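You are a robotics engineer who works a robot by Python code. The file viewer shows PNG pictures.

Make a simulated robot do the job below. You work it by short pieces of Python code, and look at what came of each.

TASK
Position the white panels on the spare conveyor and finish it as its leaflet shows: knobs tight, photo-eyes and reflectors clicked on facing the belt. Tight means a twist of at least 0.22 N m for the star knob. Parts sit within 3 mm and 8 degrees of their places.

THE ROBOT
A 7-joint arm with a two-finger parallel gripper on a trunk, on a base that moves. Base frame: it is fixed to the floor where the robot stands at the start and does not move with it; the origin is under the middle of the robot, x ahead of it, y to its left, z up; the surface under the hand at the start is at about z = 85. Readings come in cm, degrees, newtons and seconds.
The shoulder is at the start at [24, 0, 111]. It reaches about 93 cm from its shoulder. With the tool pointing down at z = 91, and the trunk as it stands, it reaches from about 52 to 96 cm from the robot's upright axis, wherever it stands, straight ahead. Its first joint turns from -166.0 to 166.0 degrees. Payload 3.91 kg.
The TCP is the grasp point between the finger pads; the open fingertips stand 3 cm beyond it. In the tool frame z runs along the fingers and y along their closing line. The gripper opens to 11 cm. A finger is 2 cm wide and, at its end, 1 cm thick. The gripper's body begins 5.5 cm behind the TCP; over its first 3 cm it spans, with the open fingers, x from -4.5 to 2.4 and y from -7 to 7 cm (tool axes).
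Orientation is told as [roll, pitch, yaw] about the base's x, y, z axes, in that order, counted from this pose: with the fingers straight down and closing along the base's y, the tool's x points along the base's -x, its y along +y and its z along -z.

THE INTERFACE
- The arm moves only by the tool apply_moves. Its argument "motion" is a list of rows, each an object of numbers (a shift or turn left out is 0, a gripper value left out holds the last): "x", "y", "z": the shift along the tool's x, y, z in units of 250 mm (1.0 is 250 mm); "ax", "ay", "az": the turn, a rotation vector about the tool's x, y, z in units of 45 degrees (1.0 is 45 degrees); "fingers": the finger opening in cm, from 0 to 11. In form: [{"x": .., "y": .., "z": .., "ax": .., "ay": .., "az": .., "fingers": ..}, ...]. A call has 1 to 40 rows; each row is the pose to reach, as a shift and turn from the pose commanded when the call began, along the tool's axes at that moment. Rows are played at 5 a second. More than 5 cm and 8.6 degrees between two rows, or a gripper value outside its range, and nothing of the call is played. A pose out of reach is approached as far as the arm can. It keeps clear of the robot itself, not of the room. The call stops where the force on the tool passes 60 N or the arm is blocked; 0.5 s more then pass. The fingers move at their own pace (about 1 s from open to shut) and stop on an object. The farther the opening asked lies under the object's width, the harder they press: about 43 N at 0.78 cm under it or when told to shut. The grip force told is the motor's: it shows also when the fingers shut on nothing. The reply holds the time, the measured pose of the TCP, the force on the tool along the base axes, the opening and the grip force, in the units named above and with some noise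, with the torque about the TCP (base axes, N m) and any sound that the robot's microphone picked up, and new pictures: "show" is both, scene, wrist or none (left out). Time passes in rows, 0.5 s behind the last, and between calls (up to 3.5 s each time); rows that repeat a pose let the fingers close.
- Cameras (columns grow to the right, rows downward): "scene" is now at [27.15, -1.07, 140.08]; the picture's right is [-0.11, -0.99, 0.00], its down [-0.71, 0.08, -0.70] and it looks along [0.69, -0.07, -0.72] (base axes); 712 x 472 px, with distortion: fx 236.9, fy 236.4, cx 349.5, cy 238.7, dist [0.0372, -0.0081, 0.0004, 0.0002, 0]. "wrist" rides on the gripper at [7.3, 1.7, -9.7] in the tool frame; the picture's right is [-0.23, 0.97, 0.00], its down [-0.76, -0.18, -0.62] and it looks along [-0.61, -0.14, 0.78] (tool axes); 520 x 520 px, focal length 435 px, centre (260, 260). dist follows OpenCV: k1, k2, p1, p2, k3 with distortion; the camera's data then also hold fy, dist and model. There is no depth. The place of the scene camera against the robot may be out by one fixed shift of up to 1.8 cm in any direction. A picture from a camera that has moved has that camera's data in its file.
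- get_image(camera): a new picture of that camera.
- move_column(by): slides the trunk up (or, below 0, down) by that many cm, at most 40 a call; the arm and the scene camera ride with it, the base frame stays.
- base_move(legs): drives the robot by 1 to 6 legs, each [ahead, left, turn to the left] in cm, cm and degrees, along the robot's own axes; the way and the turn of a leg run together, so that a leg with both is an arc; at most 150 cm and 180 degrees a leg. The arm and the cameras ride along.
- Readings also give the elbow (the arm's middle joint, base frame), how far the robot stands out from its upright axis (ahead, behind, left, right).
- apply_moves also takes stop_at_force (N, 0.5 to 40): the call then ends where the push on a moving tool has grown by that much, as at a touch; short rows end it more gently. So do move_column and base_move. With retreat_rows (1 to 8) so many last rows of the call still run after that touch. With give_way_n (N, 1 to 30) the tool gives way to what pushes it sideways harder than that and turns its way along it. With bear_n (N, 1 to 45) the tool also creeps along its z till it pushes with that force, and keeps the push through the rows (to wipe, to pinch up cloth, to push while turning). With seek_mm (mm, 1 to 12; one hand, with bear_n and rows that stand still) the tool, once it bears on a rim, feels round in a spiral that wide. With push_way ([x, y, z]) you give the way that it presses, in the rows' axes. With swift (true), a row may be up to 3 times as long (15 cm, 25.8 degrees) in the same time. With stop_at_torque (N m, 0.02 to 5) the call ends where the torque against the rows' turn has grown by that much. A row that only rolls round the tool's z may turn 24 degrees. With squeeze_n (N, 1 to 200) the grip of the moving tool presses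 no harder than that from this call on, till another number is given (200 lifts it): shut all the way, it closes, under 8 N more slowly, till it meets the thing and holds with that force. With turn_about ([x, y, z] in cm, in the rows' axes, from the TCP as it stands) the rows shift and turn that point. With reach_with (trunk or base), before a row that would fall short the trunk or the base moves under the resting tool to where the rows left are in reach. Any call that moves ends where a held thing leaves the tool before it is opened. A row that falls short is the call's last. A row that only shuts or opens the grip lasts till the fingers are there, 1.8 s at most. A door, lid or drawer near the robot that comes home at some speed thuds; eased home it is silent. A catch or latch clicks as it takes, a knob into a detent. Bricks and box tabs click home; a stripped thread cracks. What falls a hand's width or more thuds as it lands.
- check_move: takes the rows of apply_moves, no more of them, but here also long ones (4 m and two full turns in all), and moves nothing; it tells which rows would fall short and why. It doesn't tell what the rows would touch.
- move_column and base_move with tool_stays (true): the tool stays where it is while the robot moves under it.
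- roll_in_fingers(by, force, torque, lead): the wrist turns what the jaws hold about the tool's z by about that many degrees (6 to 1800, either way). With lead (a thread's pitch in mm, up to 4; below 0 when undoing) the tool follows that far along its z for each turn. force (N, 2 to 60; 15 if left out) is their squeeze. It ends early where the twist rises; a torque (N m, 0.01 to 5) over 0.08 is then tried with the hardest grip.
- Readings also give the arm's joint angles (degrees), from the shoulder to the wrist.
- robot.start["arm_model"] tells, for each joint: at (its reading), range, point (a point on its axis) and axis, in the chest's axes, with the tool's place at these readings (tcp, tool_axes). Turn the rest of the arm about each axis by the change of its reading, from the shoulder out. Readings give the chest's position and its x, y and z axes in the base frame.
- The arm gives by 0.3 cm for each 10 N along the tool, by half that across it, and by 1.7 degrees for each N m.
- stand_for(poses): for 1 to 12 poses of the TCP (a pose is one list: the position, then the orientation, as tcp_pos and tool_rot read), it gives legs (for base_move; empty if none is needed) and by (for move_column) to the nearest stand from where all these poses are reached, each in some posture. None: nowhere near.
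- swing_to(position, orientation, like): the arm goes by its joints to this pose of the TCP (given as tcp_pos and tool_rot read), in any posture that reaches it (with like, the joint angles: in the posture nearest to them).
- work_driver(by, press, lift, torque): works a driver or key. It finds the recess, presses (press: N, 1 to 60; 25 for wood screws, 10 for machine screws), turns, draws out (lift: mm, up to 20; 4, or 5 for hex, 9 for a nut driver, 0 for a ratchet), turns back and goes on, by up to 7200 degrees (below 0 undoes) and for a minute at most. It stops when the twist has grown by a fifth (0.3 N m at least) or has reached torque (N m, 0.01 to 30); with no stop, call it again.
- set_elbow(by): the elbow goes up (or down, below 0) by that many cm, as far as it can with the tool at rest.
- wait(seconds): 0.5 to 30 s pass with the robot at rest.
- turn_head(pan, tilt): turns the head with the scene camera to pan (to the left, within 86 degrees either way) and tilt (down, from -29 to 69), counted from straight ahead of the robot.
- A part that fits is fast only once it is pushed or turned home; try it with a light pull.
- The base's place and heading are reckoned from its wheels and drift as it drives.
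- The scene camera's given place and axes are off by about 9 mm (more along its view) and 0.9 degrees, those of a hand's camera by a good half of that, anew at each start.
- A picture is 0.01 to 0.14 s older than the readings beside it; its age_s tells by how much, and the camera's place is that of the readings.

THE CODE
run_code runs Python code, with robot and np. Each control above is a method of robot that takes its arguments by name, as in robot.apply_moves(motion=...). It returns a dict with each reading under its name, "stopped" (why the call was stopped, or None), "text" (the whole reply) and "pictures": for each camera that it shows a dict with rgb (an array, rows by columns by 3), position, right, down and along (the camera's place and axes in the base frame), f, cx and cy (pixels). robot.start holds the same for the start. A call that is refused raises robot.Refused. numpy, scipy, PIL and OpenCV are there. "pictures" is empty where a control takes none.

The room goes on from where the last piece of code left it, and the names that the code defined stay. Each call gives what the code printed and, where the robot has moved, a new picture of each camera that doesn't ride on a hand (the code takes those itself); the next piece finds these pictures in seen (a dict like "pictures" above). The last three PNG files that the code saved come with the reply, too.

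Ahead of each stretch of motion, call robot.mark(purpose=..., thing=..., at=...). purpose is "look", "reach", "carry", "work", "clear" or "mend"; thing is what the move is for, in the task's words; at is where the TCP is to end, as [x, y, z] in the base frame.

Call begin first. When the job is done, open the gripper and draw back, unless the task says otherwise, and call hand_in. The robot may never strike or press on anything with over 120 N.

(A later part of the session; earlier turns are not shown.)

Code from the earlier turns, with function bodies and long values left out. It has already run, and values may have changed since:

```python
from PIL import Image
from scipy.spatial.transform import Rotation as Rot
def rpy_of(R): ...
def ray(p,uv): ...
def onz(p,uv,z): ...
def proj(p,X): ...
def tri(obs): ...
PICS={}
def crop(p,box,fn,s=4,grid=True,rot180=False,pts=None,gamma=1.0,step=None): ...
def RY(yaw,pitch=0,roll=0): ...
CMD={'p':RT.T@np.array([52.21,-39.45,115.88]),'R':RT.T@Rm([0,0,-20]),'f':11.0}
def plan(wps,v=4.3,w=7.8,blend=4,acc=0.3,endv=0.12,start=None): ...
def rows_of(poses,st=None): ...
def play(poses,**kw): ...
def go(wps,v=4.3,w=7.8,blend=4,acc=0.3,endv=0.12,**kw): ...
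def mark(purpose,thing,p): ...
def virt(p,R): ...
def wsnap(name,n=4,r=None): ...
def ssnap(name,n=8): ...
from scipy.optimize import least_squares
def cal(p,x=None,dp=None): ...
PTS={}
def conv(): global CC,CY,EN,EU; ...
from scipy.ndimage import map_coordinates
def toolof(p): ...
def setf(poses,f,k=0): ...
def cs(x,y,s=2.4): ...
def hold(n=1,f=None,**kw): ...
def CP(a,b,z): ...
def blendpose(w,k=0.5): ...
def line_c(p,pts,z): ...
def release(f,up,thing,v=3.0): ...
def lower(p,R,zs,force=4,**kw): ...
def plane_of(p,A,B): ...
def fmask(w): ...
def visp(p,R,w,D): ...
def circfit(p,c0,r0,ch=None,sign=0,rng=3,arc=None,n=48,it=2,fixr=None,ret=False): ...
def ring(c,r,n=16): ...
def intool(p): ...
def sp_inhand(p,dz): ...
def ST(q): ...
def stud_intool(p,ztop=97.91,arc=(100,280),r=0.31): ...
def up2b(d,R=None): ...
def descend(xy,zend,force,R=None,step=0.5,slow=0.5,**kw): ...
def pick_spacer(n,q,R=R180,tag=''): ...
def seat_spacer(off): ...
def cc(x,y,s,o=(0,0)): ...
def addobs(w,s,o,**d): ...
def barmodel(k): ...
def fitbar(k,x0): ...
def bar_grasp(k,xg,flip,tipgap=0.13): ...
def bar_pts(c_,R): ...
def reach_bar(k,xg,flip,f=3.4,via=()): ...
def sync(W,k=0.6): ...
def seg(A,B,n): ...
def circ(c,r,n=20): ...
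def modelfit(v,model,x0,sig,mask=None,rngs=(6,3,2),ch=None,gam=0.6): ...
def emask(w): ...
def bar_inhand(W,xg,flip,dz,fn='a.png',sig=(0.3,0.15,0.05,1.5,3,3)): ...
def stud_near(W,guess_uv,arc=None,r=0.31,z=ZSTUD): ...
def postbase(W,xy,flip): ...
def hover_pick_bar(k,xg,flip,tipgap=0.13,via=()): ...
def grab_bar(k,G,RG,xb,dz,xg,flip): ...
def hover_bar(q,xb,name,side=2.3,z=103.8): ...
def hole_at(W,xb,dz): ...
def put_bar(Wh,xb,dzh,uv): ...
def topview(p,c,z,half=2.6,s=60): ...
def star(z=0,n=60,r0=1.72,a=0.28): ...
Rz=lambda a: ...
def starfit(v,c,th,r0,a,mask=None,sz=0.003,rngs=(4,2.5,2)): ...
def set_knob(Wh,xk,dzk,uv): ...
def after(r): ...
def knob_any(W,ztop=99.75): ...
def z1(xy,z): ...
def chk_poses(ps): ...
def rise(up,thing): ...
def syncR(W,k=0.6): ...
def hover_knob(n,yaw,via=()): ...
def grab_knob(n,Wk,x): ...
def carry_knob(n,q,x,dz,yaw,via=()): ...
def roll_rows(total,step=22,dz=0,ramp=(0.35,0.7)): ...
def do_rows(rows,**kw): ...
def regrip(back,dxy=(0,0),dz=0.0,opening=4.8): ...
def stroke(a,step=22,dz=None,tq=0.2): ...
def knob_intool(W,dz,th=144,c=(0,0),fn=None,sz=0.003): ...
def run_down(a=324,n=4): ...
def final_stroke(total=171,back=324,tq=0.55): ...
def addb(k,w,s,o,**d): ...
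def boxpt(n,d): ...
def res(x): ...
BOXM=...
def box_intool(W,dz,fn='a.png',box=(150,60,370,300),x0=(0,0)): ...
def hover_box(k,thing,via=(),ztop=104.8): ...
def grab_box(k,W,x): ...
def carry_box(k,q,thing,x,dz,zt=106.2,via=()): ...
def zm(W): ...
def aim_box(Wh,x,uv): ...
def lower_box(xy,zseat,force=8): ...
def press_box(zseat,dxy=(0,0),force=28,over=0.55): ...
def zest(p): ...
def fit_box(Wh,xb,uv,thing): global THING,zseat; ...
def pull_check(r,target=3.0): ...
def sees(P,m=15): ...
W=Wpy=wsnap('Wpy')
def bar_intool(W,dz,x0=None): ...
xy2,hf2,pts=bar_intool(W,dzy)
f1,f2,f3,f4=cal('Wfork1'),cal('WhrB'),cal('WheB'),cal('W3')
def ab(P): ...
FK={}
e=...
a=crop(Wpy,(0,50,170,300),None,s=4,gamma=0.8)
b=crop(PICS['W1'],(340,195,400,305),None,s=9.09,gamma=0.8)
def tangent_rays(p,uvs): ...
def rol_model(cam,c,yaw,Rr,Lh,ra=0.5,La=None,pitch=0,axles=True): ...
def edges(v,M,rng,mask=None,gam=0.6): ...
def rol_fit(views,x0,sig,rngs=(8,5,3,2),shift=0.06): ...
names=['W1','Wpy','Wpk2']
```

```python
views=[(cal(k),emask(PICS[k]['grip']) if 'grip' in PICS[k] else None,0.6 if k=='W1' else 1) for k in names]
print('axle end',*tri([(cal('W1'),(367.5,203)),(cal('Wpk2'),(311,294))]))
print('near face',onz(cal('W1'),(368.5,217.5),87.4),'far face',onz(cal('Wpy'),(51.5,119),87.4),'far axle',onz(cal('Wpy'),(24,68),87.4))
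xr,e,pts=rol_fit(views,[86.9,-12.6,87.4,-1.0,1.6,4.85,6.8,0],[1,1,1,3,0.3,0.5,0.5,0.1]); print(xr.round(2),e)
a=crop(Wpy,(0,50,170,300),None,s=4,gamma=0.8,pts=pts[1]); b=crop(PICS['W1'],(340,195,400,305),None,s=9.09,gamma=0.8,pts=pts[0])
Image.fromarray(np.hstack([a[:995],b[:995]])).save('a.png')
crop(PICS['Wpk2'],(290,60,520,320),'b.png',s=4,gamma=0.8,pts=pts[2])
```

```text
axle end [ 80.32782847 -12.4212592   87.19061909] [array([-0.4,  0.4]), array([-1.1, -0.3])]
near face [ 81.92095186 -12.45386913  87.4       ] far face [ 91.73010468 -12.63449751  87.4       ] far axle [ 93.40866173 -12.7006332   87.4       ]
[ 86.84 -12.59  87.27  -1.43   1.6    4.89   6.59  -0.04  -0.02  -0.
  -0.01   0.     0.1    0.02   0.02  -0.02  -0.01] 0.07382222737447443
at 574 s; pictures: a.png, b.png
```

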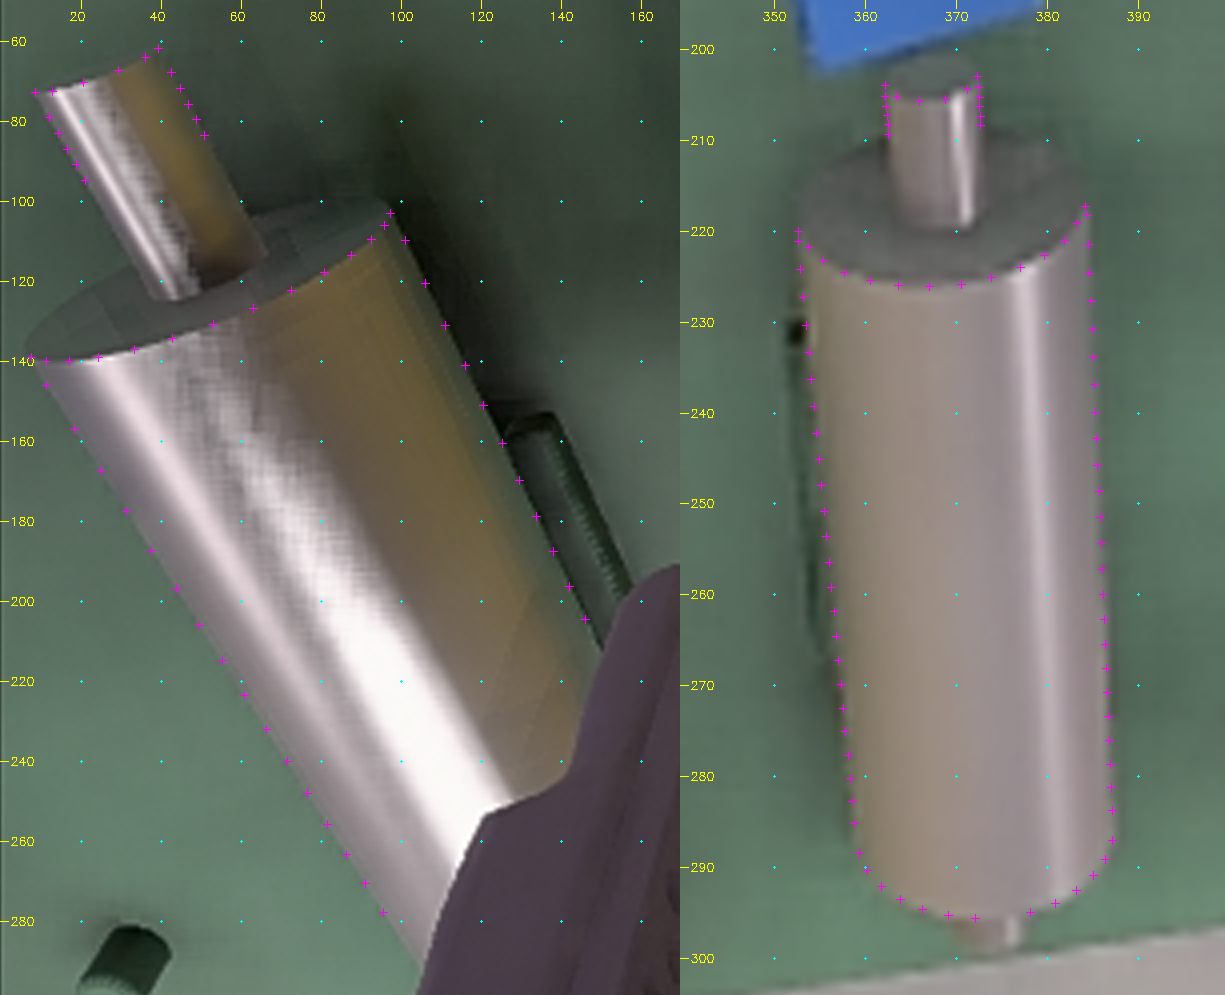

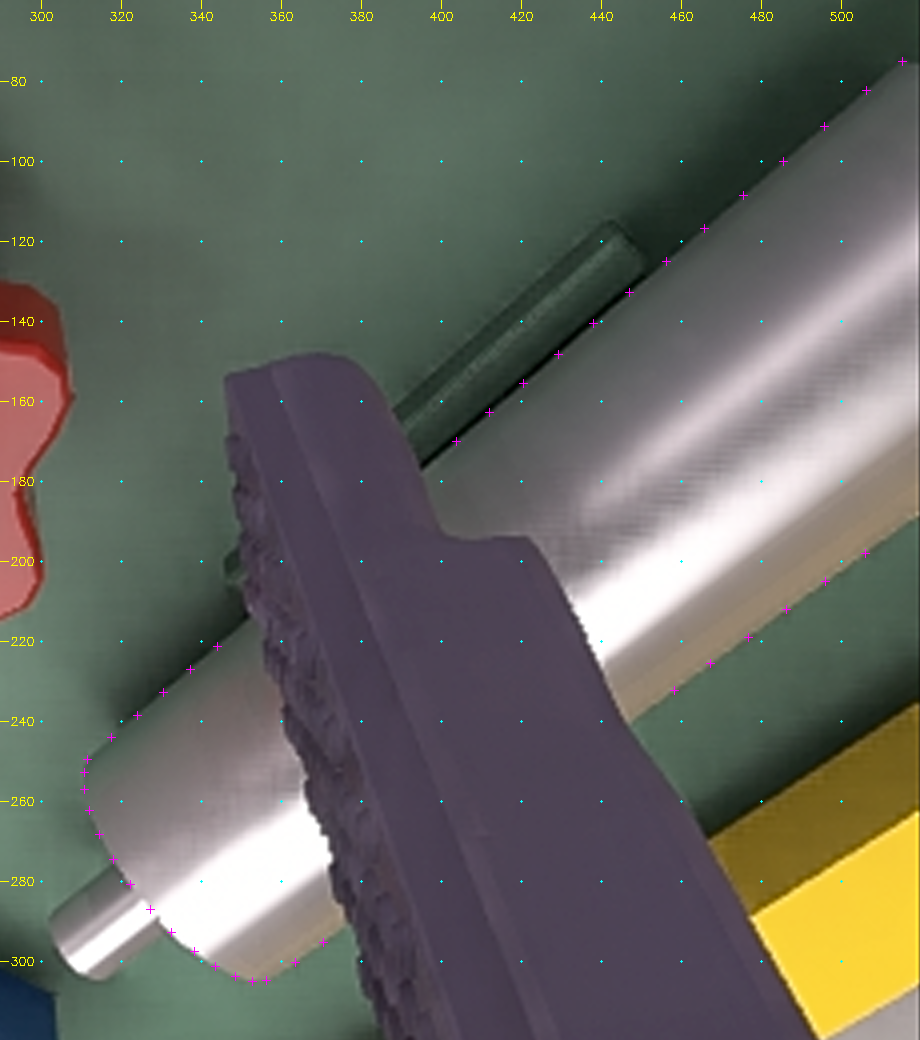

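```python
TH=38; ROFF=2.25
RL=Rot.from_rotvec(np.radians(-TH)*np.array([EN[0],EN[1],0])).as_matrix()@RY(180+CY); print(RL[:,2])
RSEAT=np.array(CP(-0.03,26.85,90.35)); TSEAT=RSEAT-RL[:,2]*ROFF; print(RSEAT.round(2),TSEAT.round(2))
print(robot.check_move(motion=rows_of([(np.array([80,28,104.]),RY(180+CY),CMD['f']),(TSEAT+[0,0,11],RL,CMD['f']),(TSEAT+[0,0,3.5],RL,CMD['f']),(TSEAT,RL,CMD['f']),(TSEAT-RL[:,2]*6,RL,CMD['f'])]))['text'])
W=PICS['Wsy']; CMD['p']=(toolof(W)[0]+W['meas'][0])/2
release(3.3,3.2,'yellow bar')
GR=np.array([86.84,-12.58,87.3+ROFF]); Rr_=RY(180-1.43); mark('reach','roller',GR)
play(setf(plan([(np.r_[GR[0]-1.0,GR[1]+2.5,99.3],Rr_),(np.r_[GR[:2],95.5],Rr_),(GR+[0,0,3.4],Rr_)],blend=[4,1.6],endv=0.1,acc=0.25),4.8,k=1))
W=Wpr=wsnap('Wpr'); print(toolof(W)[0].round(2),rpy_of(toolof(W)[1]).round(2))
def rol_intool(W,dz,x0=(0,0),sz=0.05,rngs=(8,5,3,2)):
    x,e,pts=rol_fit([(intool(W),emask(W['grip']),1)],[x0[0],x0[1],dz,0,1.6,4.9,6.6,0],[0.5,0.5,sz,3,0.01,0.02,0.03,0.2],rngs=rngs,shift=0.001); print('roller in tool',x[:8].round(2),round(e,2),len(pts[0]),'kin dz',round(dz,2)); return x[:8],pts[0]
xr,pts=rol_intool(W,87.3-zest(W)); crop(W,(0,0,520,420),'a.png',s=2.2,gamma=0.9,pts=pts)
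```

```text
[-0.01568701 -0.61546159 -0.78801075]
[80.04 55.27 90.35] [80.08 56.66 92.12]
every row is in reach
t 576.2 pos [80.56  2.79 99.54] rpy [  0.    0.1 178.4] | cmd [80.54  2.82 99.66] [  0.    0.  178.5] | F [ 0.7 -0.4  0.3] M [ 0.01  0.01 -0.03] grip 3.31 0.0 | q [-23.5, 103.1, 86.8, 105.6, 76.6, 89.4, -80.7] trunk [-62.6, 5.6] stopped: None
   >> joints allow a turn about the tool's z of: [250.0, -100.0]
t 578.4 pos [ 86.81 -12.49  92.83] rpy [  0.    0.1 178.4] | cmd [ 86.84 -12.58  92.95] [  0.    0.  178.6] | F [-0.1 -0.   0.2] M [-0.02  0.02  0.02] grip 4.8 0.1 | q [4.0, 96.8, 95.8, 72.0, 81.8, 86.5, -73.6] trunk [-62.6, 5.6] stopped: None
   >> joints allow a turn about the tool's z of: [240.0, -100.0]
[ 86.77 -12.58  92.92] [  0.08   0.04 178.36]
roller in tool [-0.11 -0.01 -5.56  0.24  1.61  4.91  6.6   0.  ] 0.09 73 kin dz -5.6
at 578 s; pictures: scene, a.png
```

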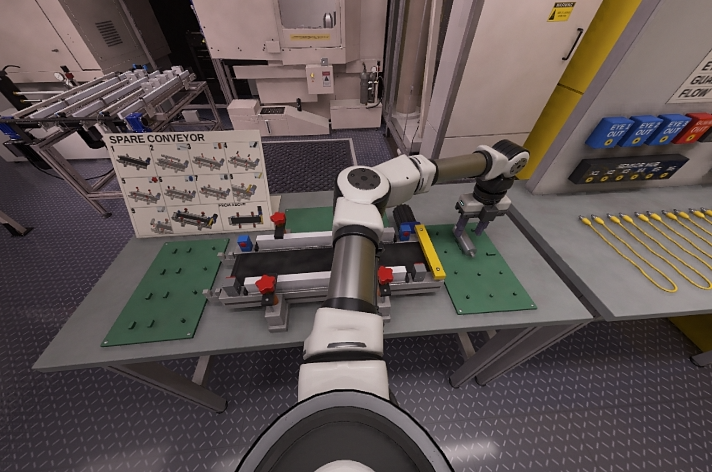

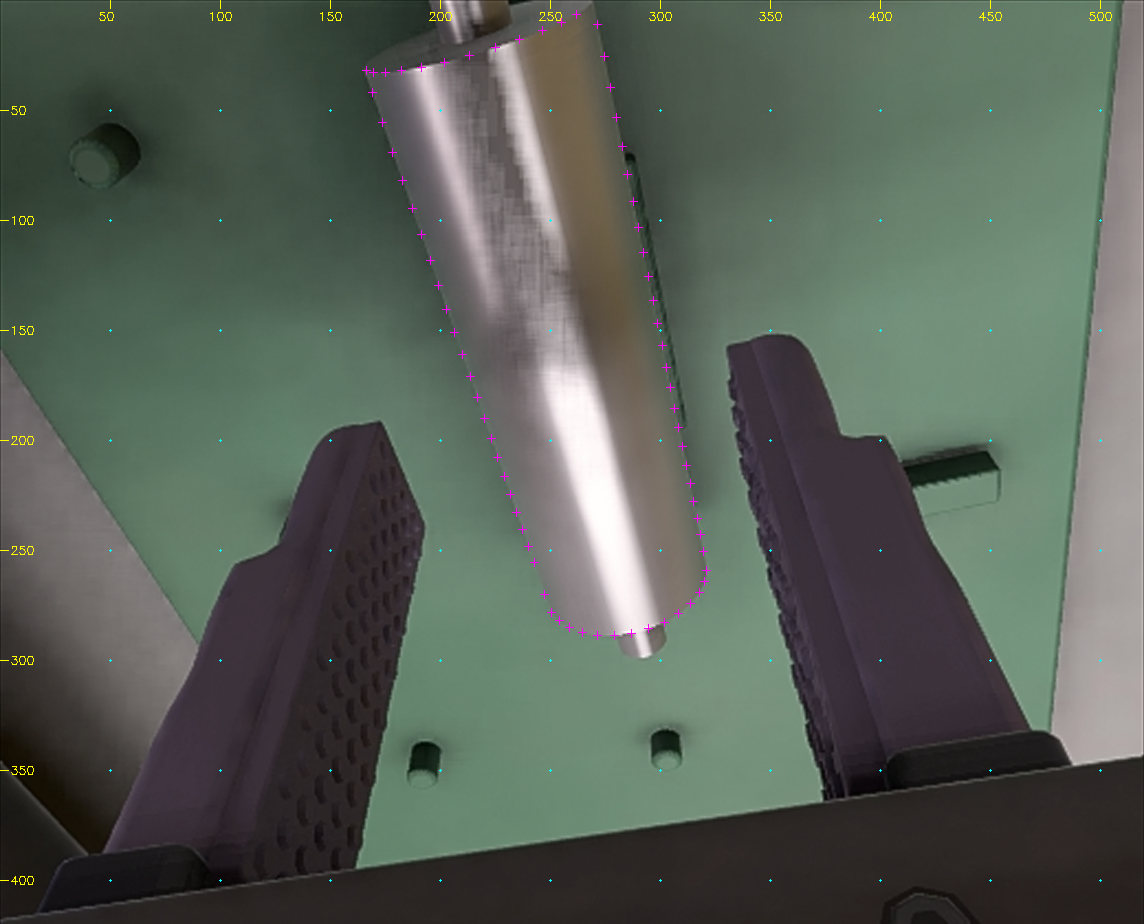

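```python
FORK=[]
for sa in(1,-1):
    for b0,b1 in((24.98,25.95),(27.75,28.73)):
        q=[(sa*5.13,b0-26.85,0),(sa*6.11,b0-26.85,0),(sa*6.11,b1-26.85,0),(sa*5.13,b1-26.85,0)]
        for i in range(4): FORK+=seg(q[i],q[(i+1)%4],5)
for off in(0,0.6,1.0):
    for zc_ in(93.8,93.0):
        Tt=np.array(CP(off,26.85,zc_))-RL[:,2]*ROFF; vv=cal(virt(Tt,RL))
        print(off,zc_,[proj(vv,np.array(CP(a_,b_,91.65)))[0].round(0).tolist() for a_ in(5.62,-5.62) for b_ in(25.5,28.25)],'face',proj(vv,[CP(4.9,26.85,zc_),CP(6.6,26.85,zc_)]).round(0).tolist())
```

```text
0 93.8 [[200.0, -2.0], [111.0, 31.0], [282.0, 290.0], [232.0, 327.0]] face [[208.0, 45.0], [184.0, -39.0]]
0 93.0 [[215.0, -4.0], [123.0, 31.0], [294.0, 298.0], [243.0, 337.0]] face [[208.0, 45.0], [184.0, -39.0]]
0.6 93.8 [[206.0, 21.0], [121.0, 56.0], [285.0, 299.0], [236.0, 336.0]] face [[216.0, 70.0], [193.0, -7.0]]
0.6 93.0 [[222.0, 21.0], [133.0, 58.0], [297.0, 308.0], [247.0, 346.0]] face [[216.0, 70.0], [193.0, -7.0]]
1.0 93.8 [[211.0, 36.0], [127.0, 72.0], [287.0, 306.0], [239.0, 342.0]] face [[220.0, 86.0], [199.0, 12.0]]
1.0 93.0 [[226.0, 37.0], [140.0, 74.0], [299.0, 314.0], [250.0, 353.0]] face [[220.0, 86.0], [199.0, 12.0]]
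at 578 s; pictures: none, as the robot has not moved
```

```python
sync(Wpr,0.5)
p0=CMD['p'].copy(); d=up2b([xr[0]-0.9,xr[1]]); R=RY(rpy_of(CMD['R'])[2]+0.1); dzz=p0[2]-(87.33+ROFF)
mark('reach','roller',p0+d-[0,0,dzz])
r=play([(p0+d*min(1,t*1.6)-[0,0,dzz*t],R,CMD['f']) for t in(0.12,0.25,0.39,0.54,0.69,0.82,0.93,1.0)],stop_at_force=4); assert r['stopped'] is None
r=hold(1,0.0,squeeze_n=200)
W=Wgr=wsnap('Wgr'); print(toolof(W)[0].round(2),rpy_of(toolof(W)[1]).round(2))
xg,pts=rol_intool(W,87.33-zest(W),(0.9,0)); crop(W,(0,0,520,420),'a.png',s=2.2,gamma=0.9,pts=pts)
```

```text
sync [-0.05  0.05 -0.07]
t 580.5 pos [ 87.8  -12.55  89.61] rpy [  0.    0.1 178.4] | cmd [ 87.83 -12.57  89.58] [  0.    0.  178.7] | F [-0.  -0.5 -0.3] M [-0.01 -0.    0.  ] grip 4.8 0.1 | q [4.9, 94.1, 97.7, 69.3, 83.5, 84.2, -71.9] trunk [-62.6, 5.6] stopped: None
   >> joints allow a turn about the tool's z of: [240.0, -100.0]
t 581.2 pos [ 87.79 -12.54  89.62] rpy [  0.    0.1 178.4] | cmd [ 87.83 -12.57  89.58] [  0.    0.  178.7] | F [ 0.6 -0.2  0.3] M [-0.   -0.02  0.04] grip 3.07 43.8 | q [4.9, 94.1, 97.6, 69.4, 83.5, 84.2, -71.9] trunk [-62.6, 5.6] stopped: None
   >> mean force: [0.08, -0.02, -0.25]
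   >> joints allow a turn about the tool's z of: [240.0, -100.0]
[ 87.75 -12.76  89.59] [  0.04  -0.03 178.25]
roller in tool [ 0.91  0.   -2.17  0.26  1.6   4.9   6.6   0.02] 0.09 62 kin dz -2.27
at 581 s; pictures: scene, a.png
```

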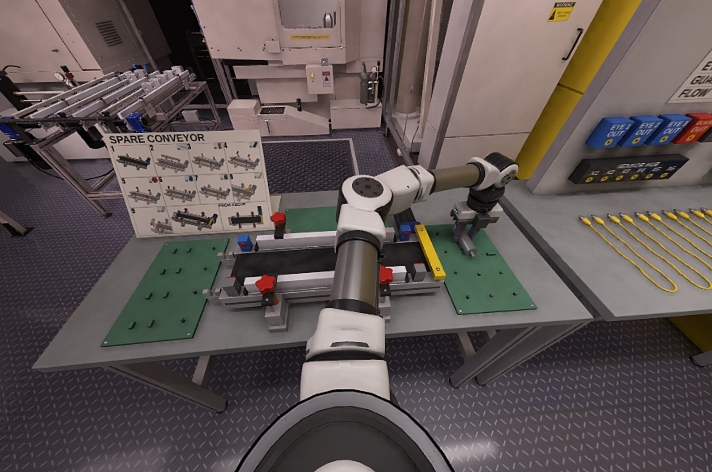

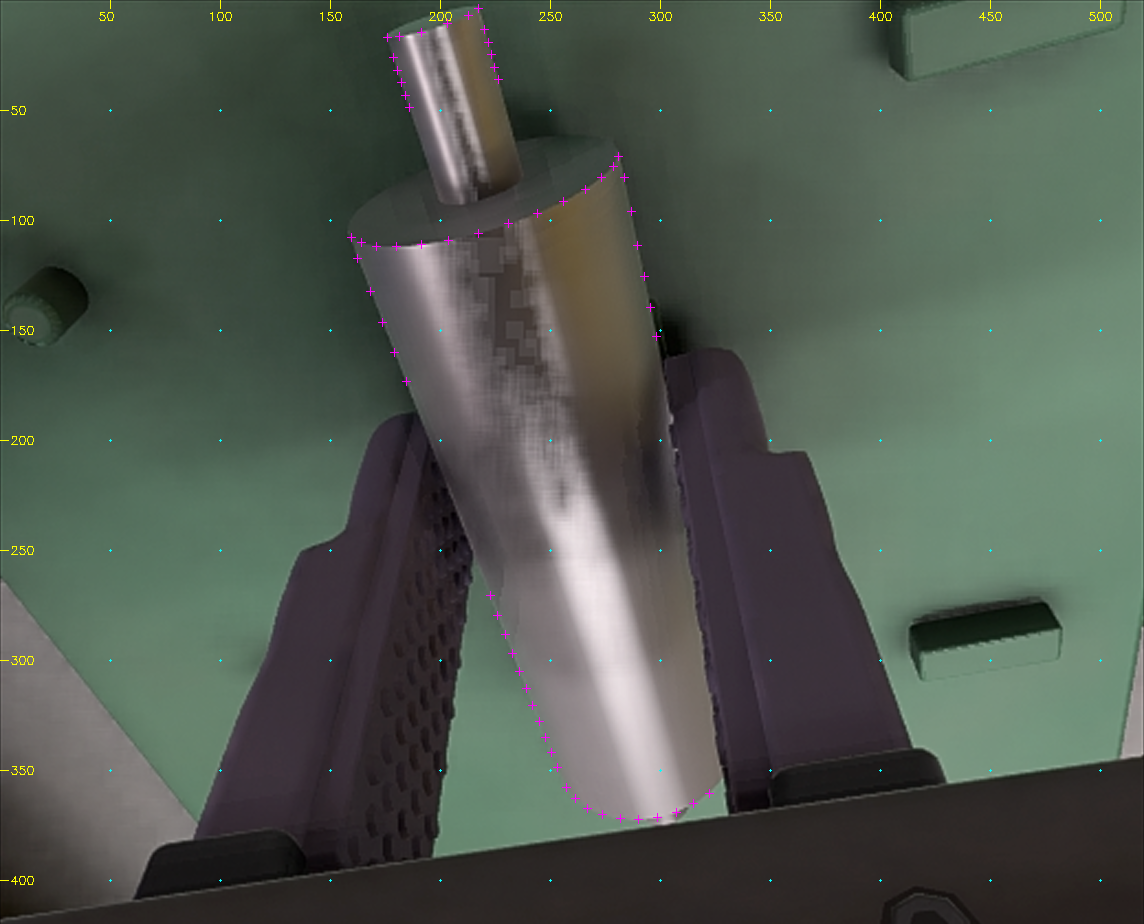

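```python
def tool2T(xu,R):  # vector in the upright tool frame -> bench frame for tool orientation R
    return R@RY(0).T@np.array(xu,float)
RL=Rot.from_rotvec(np.radians(-TH)*np.array([EN[0],EN[1],0])).as_matrix()@RY(180+CY-0.15)
TSEAT=RSEAT-tool2T([0.91,0,-2.2],RL); HV=TSEAT+[0,0,3.3]; print(TSEAT.round(2))
mark('carry','roller',TSEAT)
go([(np.r_[CMD['p'][:2],104.2],None),(np.array([81.0,14,104.2]),RY(180+CY)),(np.r_[HV[:2],103.0],RL),(HV,RL)],blend=[7,8,4],acc=0.22,endv=0.1)
W=Whr=wsnap('Whr'); tp,tR=toolof(W); print(tp.round(2),rpy_of(tR).round(2),rpy_of(RL).round(2))
xh,pts=rol_intool(W,-2.2,(0.91,0),rngs=(3,2))
vv=cal(W); FC=np.array(CP(-0.03,26.85,91.66))
xf,e,n,fp=modelfit(vv,FORK,[FC[0],FC[1],FC[2],0,0,CY],(0.3,0.3,0.1,0.1,0.1,0.3),emask(W['grip']),rngs=(5,3,2)); print('fork',xf.round(2),e,n,FC.round(2))
crop(W,(0,0,520,420),'a.png',s=2.2,gamma=0.9,pts=np.vstack([pts,fp]))
```

```text
[80.99 56.6  92.09]
t 586.6 pos [81.03 56.6  94.95] rpy [ 38.3   0.  178.3] | cmd [80.99 56.6  95.39] [ 38.    0.1 178.4] | F [-0.3 -0.2 -1.6] M [-0.01 -0.04 -0.01] grip 3.07 42.9 | q [-84.0, 83.6, 82.4, 79.9, 59.2, 99.0, 1.3] trunk [-62.6, 5.6] stopped: None
   >> joints allow a turn about the tool's z of: [170.0, -210.0]
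[81.11 56.48 94.95] [ 38.25  -0.01 178.21] [ 38.     0.09 178.42]
roller in tool [ 0.92  0.   -2.17  0.21  1.6   4.9   6.6  -0.05] 0.15 62 kin dz -2.2
fork [80.05 55.18 91.7  -0.03 -0.04 -1.56] 0.32190019422353805 56 [80.04 55.27 91.66]
at 587 s; pictures: scene, a.png
```

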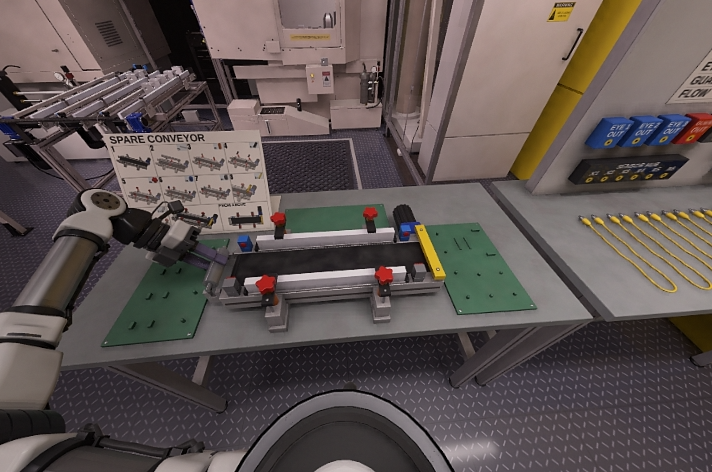

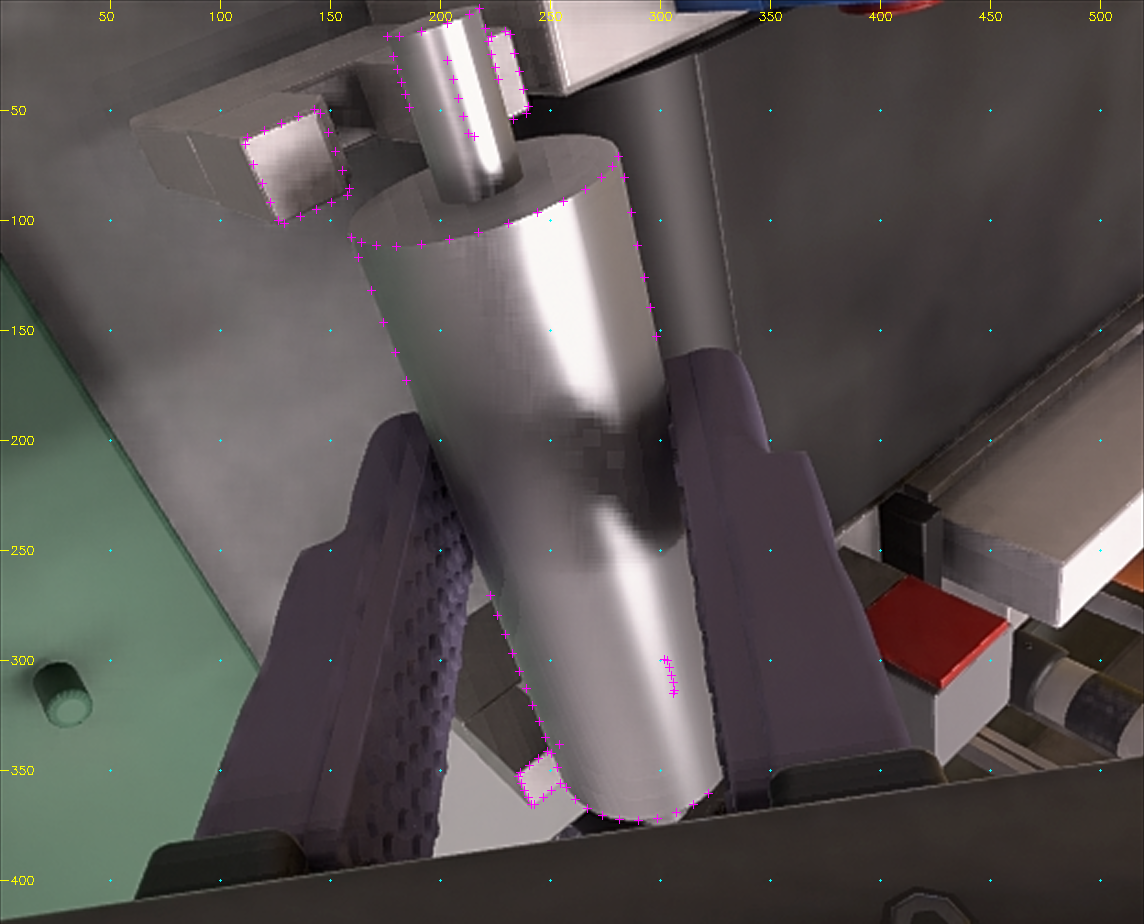

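```python
rc=tp+tool2T(xh[:3],tR); ax_=tool2T(Rot.from_euler('yz',[xh[7],xh[3]],degrees=True).apply([-1,0,0]),tR)
print('roller',rc.round(2),'yaw',np.degrees(np.arctan2(ax_[1],ax_[0])).round(2),'pitch',np.degrees(ax_[2]).round(2))
d=np.r_[xf[:2]-rc[:2],0]; print('move',d.round(2)); drop=rc[2]-90.35; print('drop',drop)
CMD['p']=(tp+Whr['meas'][0])/2; xy=CMD['p']+d; z0=CMD['p'][2]; zseat=z0-drop
mark('carry','roller',np.r_[xy[:2],zseat])
zs=[z0-s for s in(0.15,0.4,0.8,1.2,1.55,1.9,2.25)]+[zseat+0.35,zseat+0.15,zseat,zseat-0.12,zseat-0.24,zseat-0.36]
r=lower(xy,RL,zs,4.0)
W=Wsr=wsnap('Wsr'); tp,tR=toolof(W); print('TCP z',zm(W).round(2),'seat',zseat.round(2))
xh,pts=rol_intool(W,-2.2,(0.91,0),rngs=(3,2)); print('roller',(tp+tool2T(xh[:3],tR)).round(2))
crop(W,(0,0,520,420),'a.png',s=2.2,gamma=0.9)
```

```text
roller [80.15 55.17 93.24] yaw -1.65 pitch -0.18
move [-0.1   0.01  0.  ]
drop 2.8938555403432247
t 589.8 pos [81.1  56.67 92.14] rpy [ 38.3   0.2 178.3] | cmd [81.1  56.67 92.14] [ 38.    0.1 178.4] | F [ 0.3 -0.6  1.5] M [-0.01 -0.11  0.01] grip 3.07 43.1 | q [-84.2, 81.4, 84.1, 79.7, 61.2, 97.5, 3.1] trunk [-62.7, 5.5] stopped: stopped in row 13: the force on the tool changed by as much as was asked; the commanded pose now lies on the row's line, as far along as the tool got
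   >> joints allow a turn about the tool's z of: [170.0, -210.0]
   >> stopped in row 13: the force on the tool changed by as much as was asked; the commanded pose now lies on the row's line, as far along as the tool got
TCP z 92.13 seat 92.05
roller in tool [ 0.92  0.   -2.17  0.25  1.61  4.9   6.6  -0.02] 0.15 61 kin dz -2.2
roller [80.02 55.2  90.42]
at 590 s; pictures: scene, a.png
```

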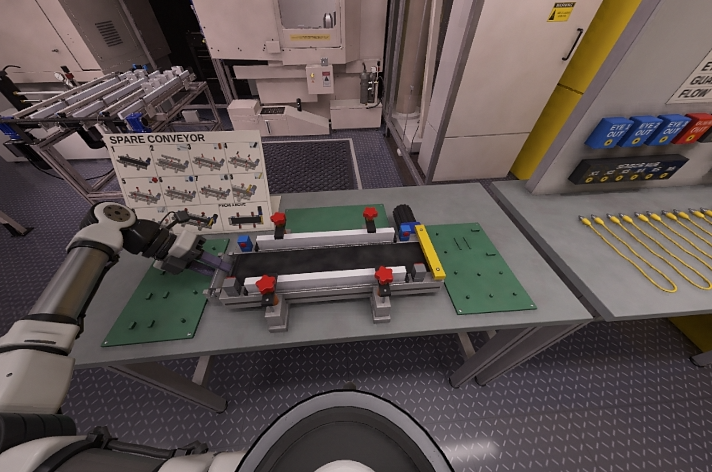

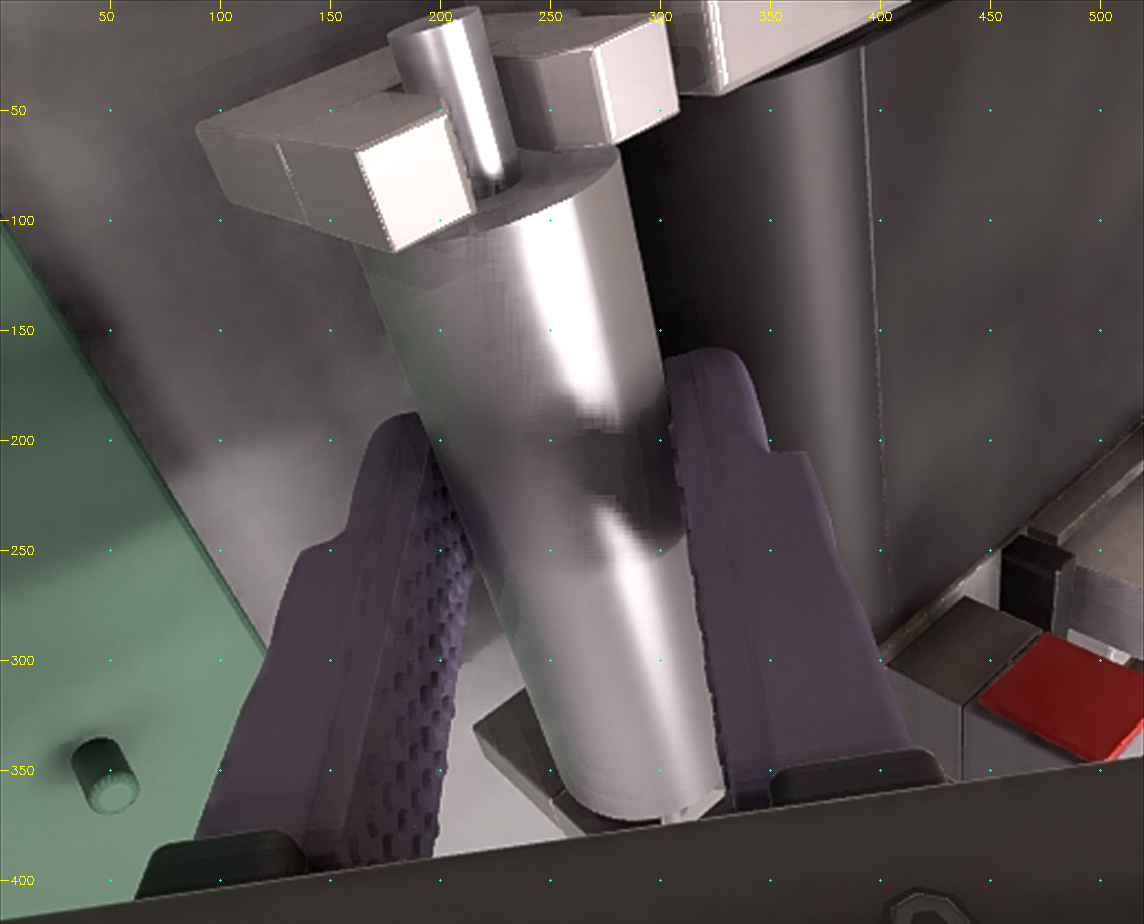

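```python
p=CMD['p'].copy(); R=CMD['R']; out=-R[:,2]; END=p+out*9+[0,0,9]
mark('clear','roller',END)
st=dict(CMD); st['f']=3.8
poses=plan([(p+out*7,R,3.8),(END,R,3.8)],v=3.2,blend=3,acc=0.35,endv=0.15,start=st)
poses=[(q,Rq,(3.8 if np.linalg.norm(q-p)<6 else 8.0)) for q,Rq,f in poses]
r=play([(p,R,3.8)]+poses)
W=Wend=wsnap('Wend'); crop(W,(0,0,520,420),'a.png',s=2.2,gamma=0.9,grid=False)
S=ssnap('Send'); crop(S,(180,190,470,345),'b.png',s=4.5,gamma=0.85,grid=False)
```

```text
t 592.2 pos [ 81.17  62.11 108.3 ] rpy [ 38.3   0.3 178.3] | cmd [ 81.24  62.2  108.23] [ 38.    0.1 178.4] | F [-1.   0.4 -0.2] M [-0.    0.04  0.03] grip 7.96 0.0 | q [-79.9, 99.3, 82.9, 62.8, 46.1, 108.9, 7.6] trunk [-62.7, 5.5] stopped: None
   >> joints allow a turn about the tool's z of: [170.0, -150.0]
at 592 s; pictures: scene, a.png, b.png
```

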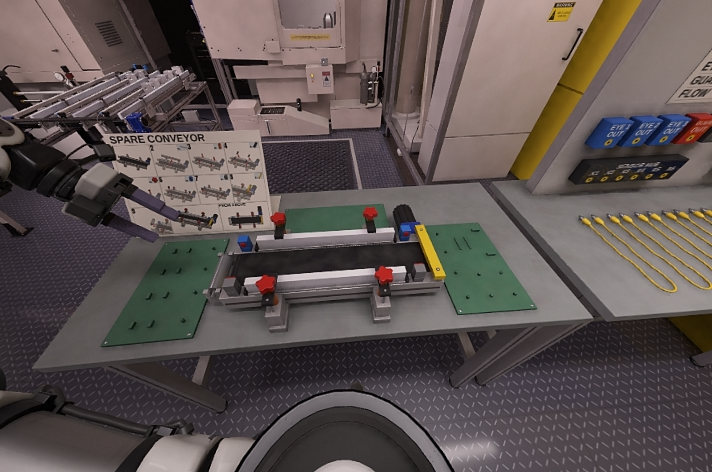

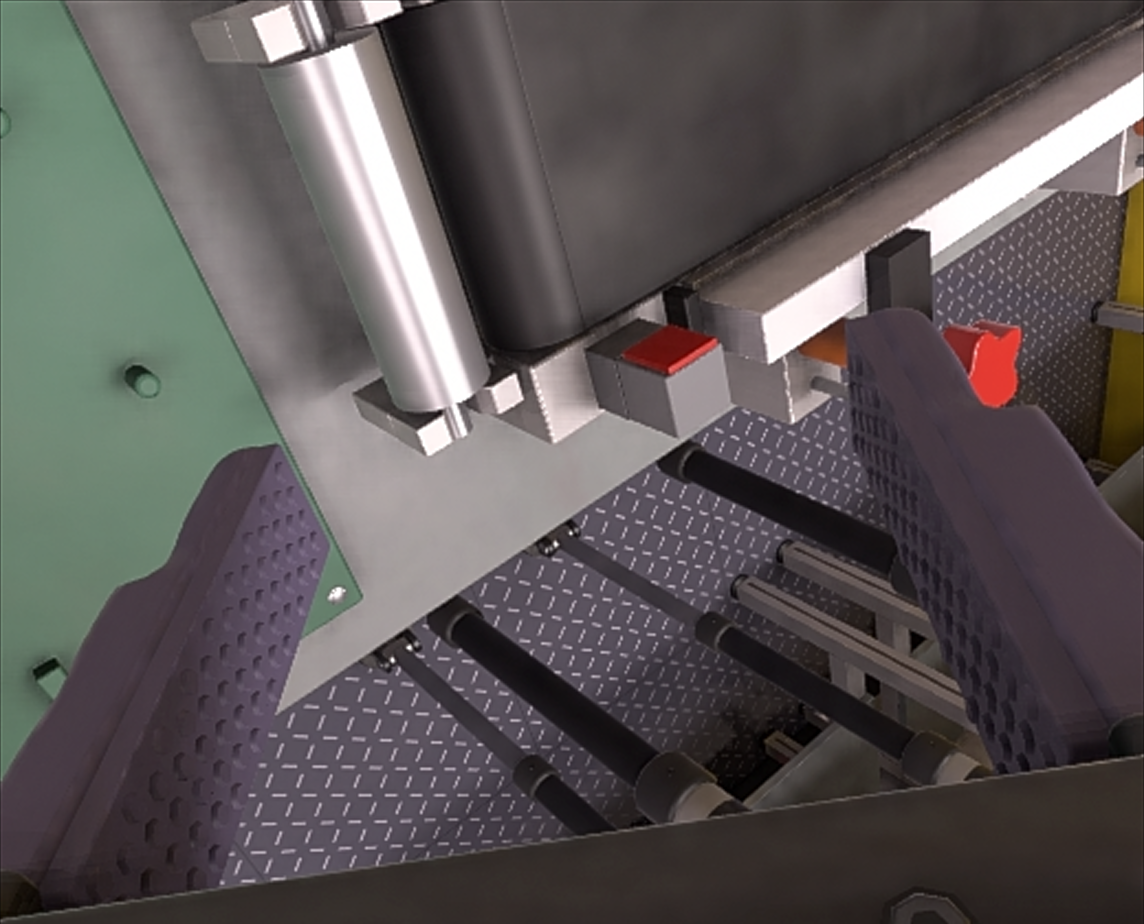

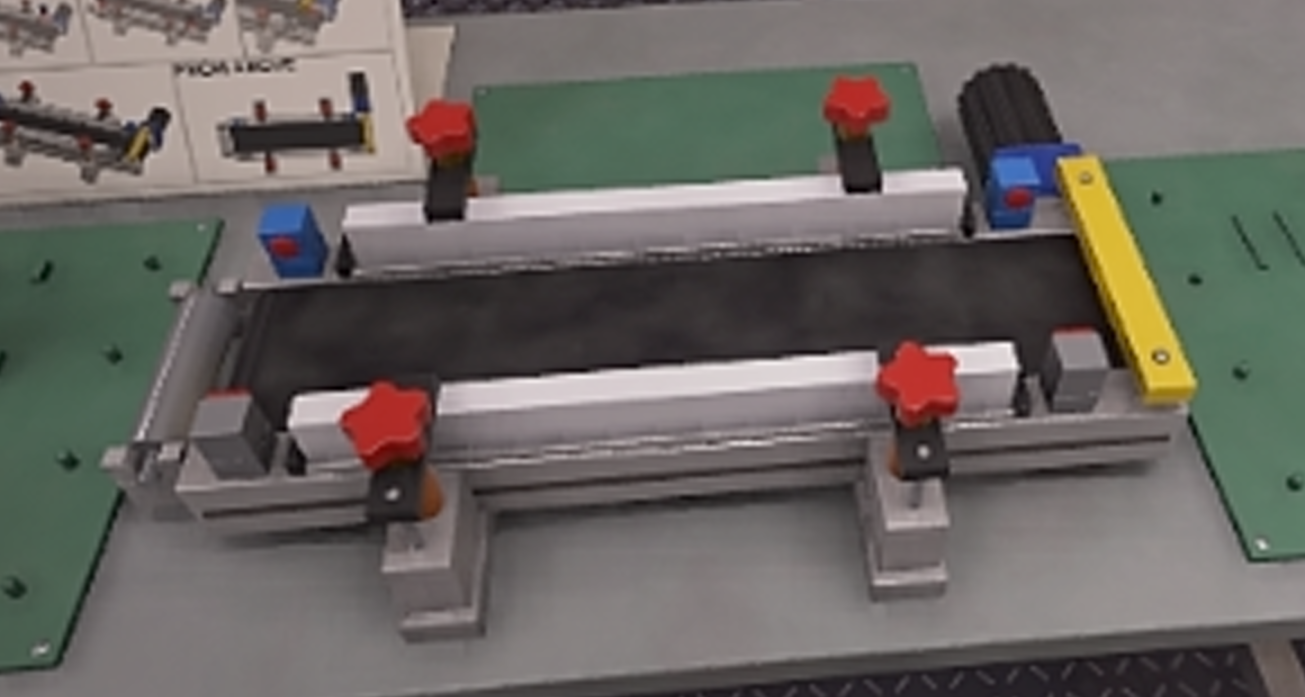

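```python
vv=cal(Wend); mk=emask(Wend['grip'])
xf2,e,n,fp=modelfit(vv,FORK,[FC[0],FC[1],FC[2],0,0,CY],(0.3,0.3,0.05,0.1,0.1,0.3),mk,rngs=(4,3,2))
x,e2,pts=rol_fit([(vv,mk,1)],[xf2[0],xf2[1],90.35,CY,1.6,4.9,6.6,0],[0.5,0.5,0.3,3,0.005,0.01,0.03,1],rngs=(5,3,2),shift=0.001)
print('fork centre',xf2.round(2),'roller',x[:8].round(2))
xb,e,n,bp=modelfit(vv,BOXM,[PTS['pegNL'][0],PTS['pegNL'][1],96.0,0,0,180+CY],(0.3,0.3,0.2,2,2,5),mk,rngs=(4,3,2)); print('NL reflector',xb.round(2),e,n,'peg',np.round(PTS['pegNL'],2))
crop(Wend,(60,0,380,230),'a.png',s=3.6,gamma=0.9,pts=np.vstack([pts[0],fp,bp]))
Image.fromarray(np.vstack([crop(PICS['S1'],(0,90,712,380),None,s=1.8,grid=False),crop(S,(0,90,712,380),None,s=1.8,grid=False)])).save('b.png')
```

```text
fork centre [79.95 55.13 91.63 -0.01 -0.01 -1.39] roller [79.99 55.21 90.38 -1.54  1.6   4.9   6.6  -0.11]
NL reflector [ 73.55  50.11  96.45   0.1    0.11 177.78] 0.23499764373728732 90 peg [73.32 49.79 93.37]
at 592 s; pictures: a.png, b.png
```

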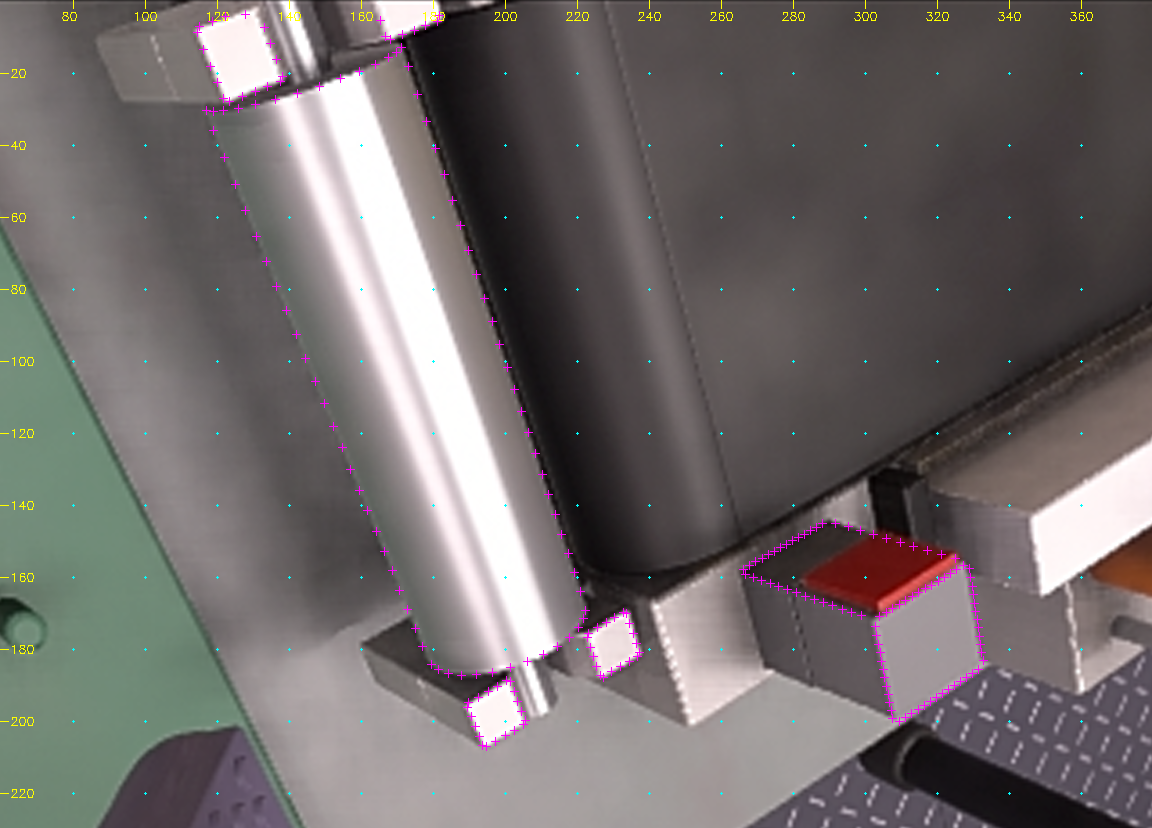

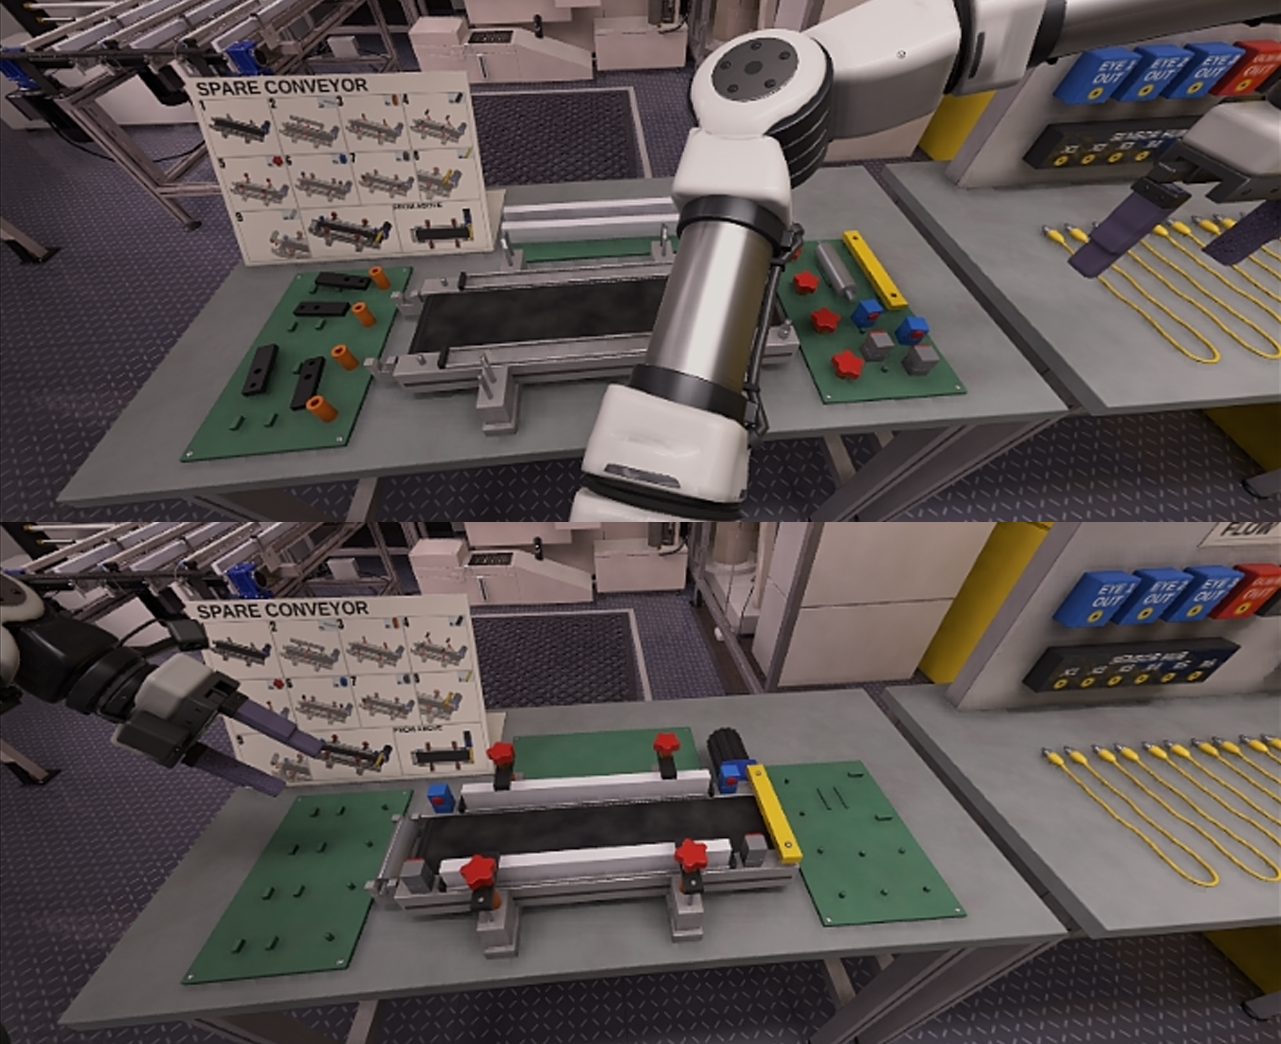

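Request:
hand_in()

```text
Handed in.
```

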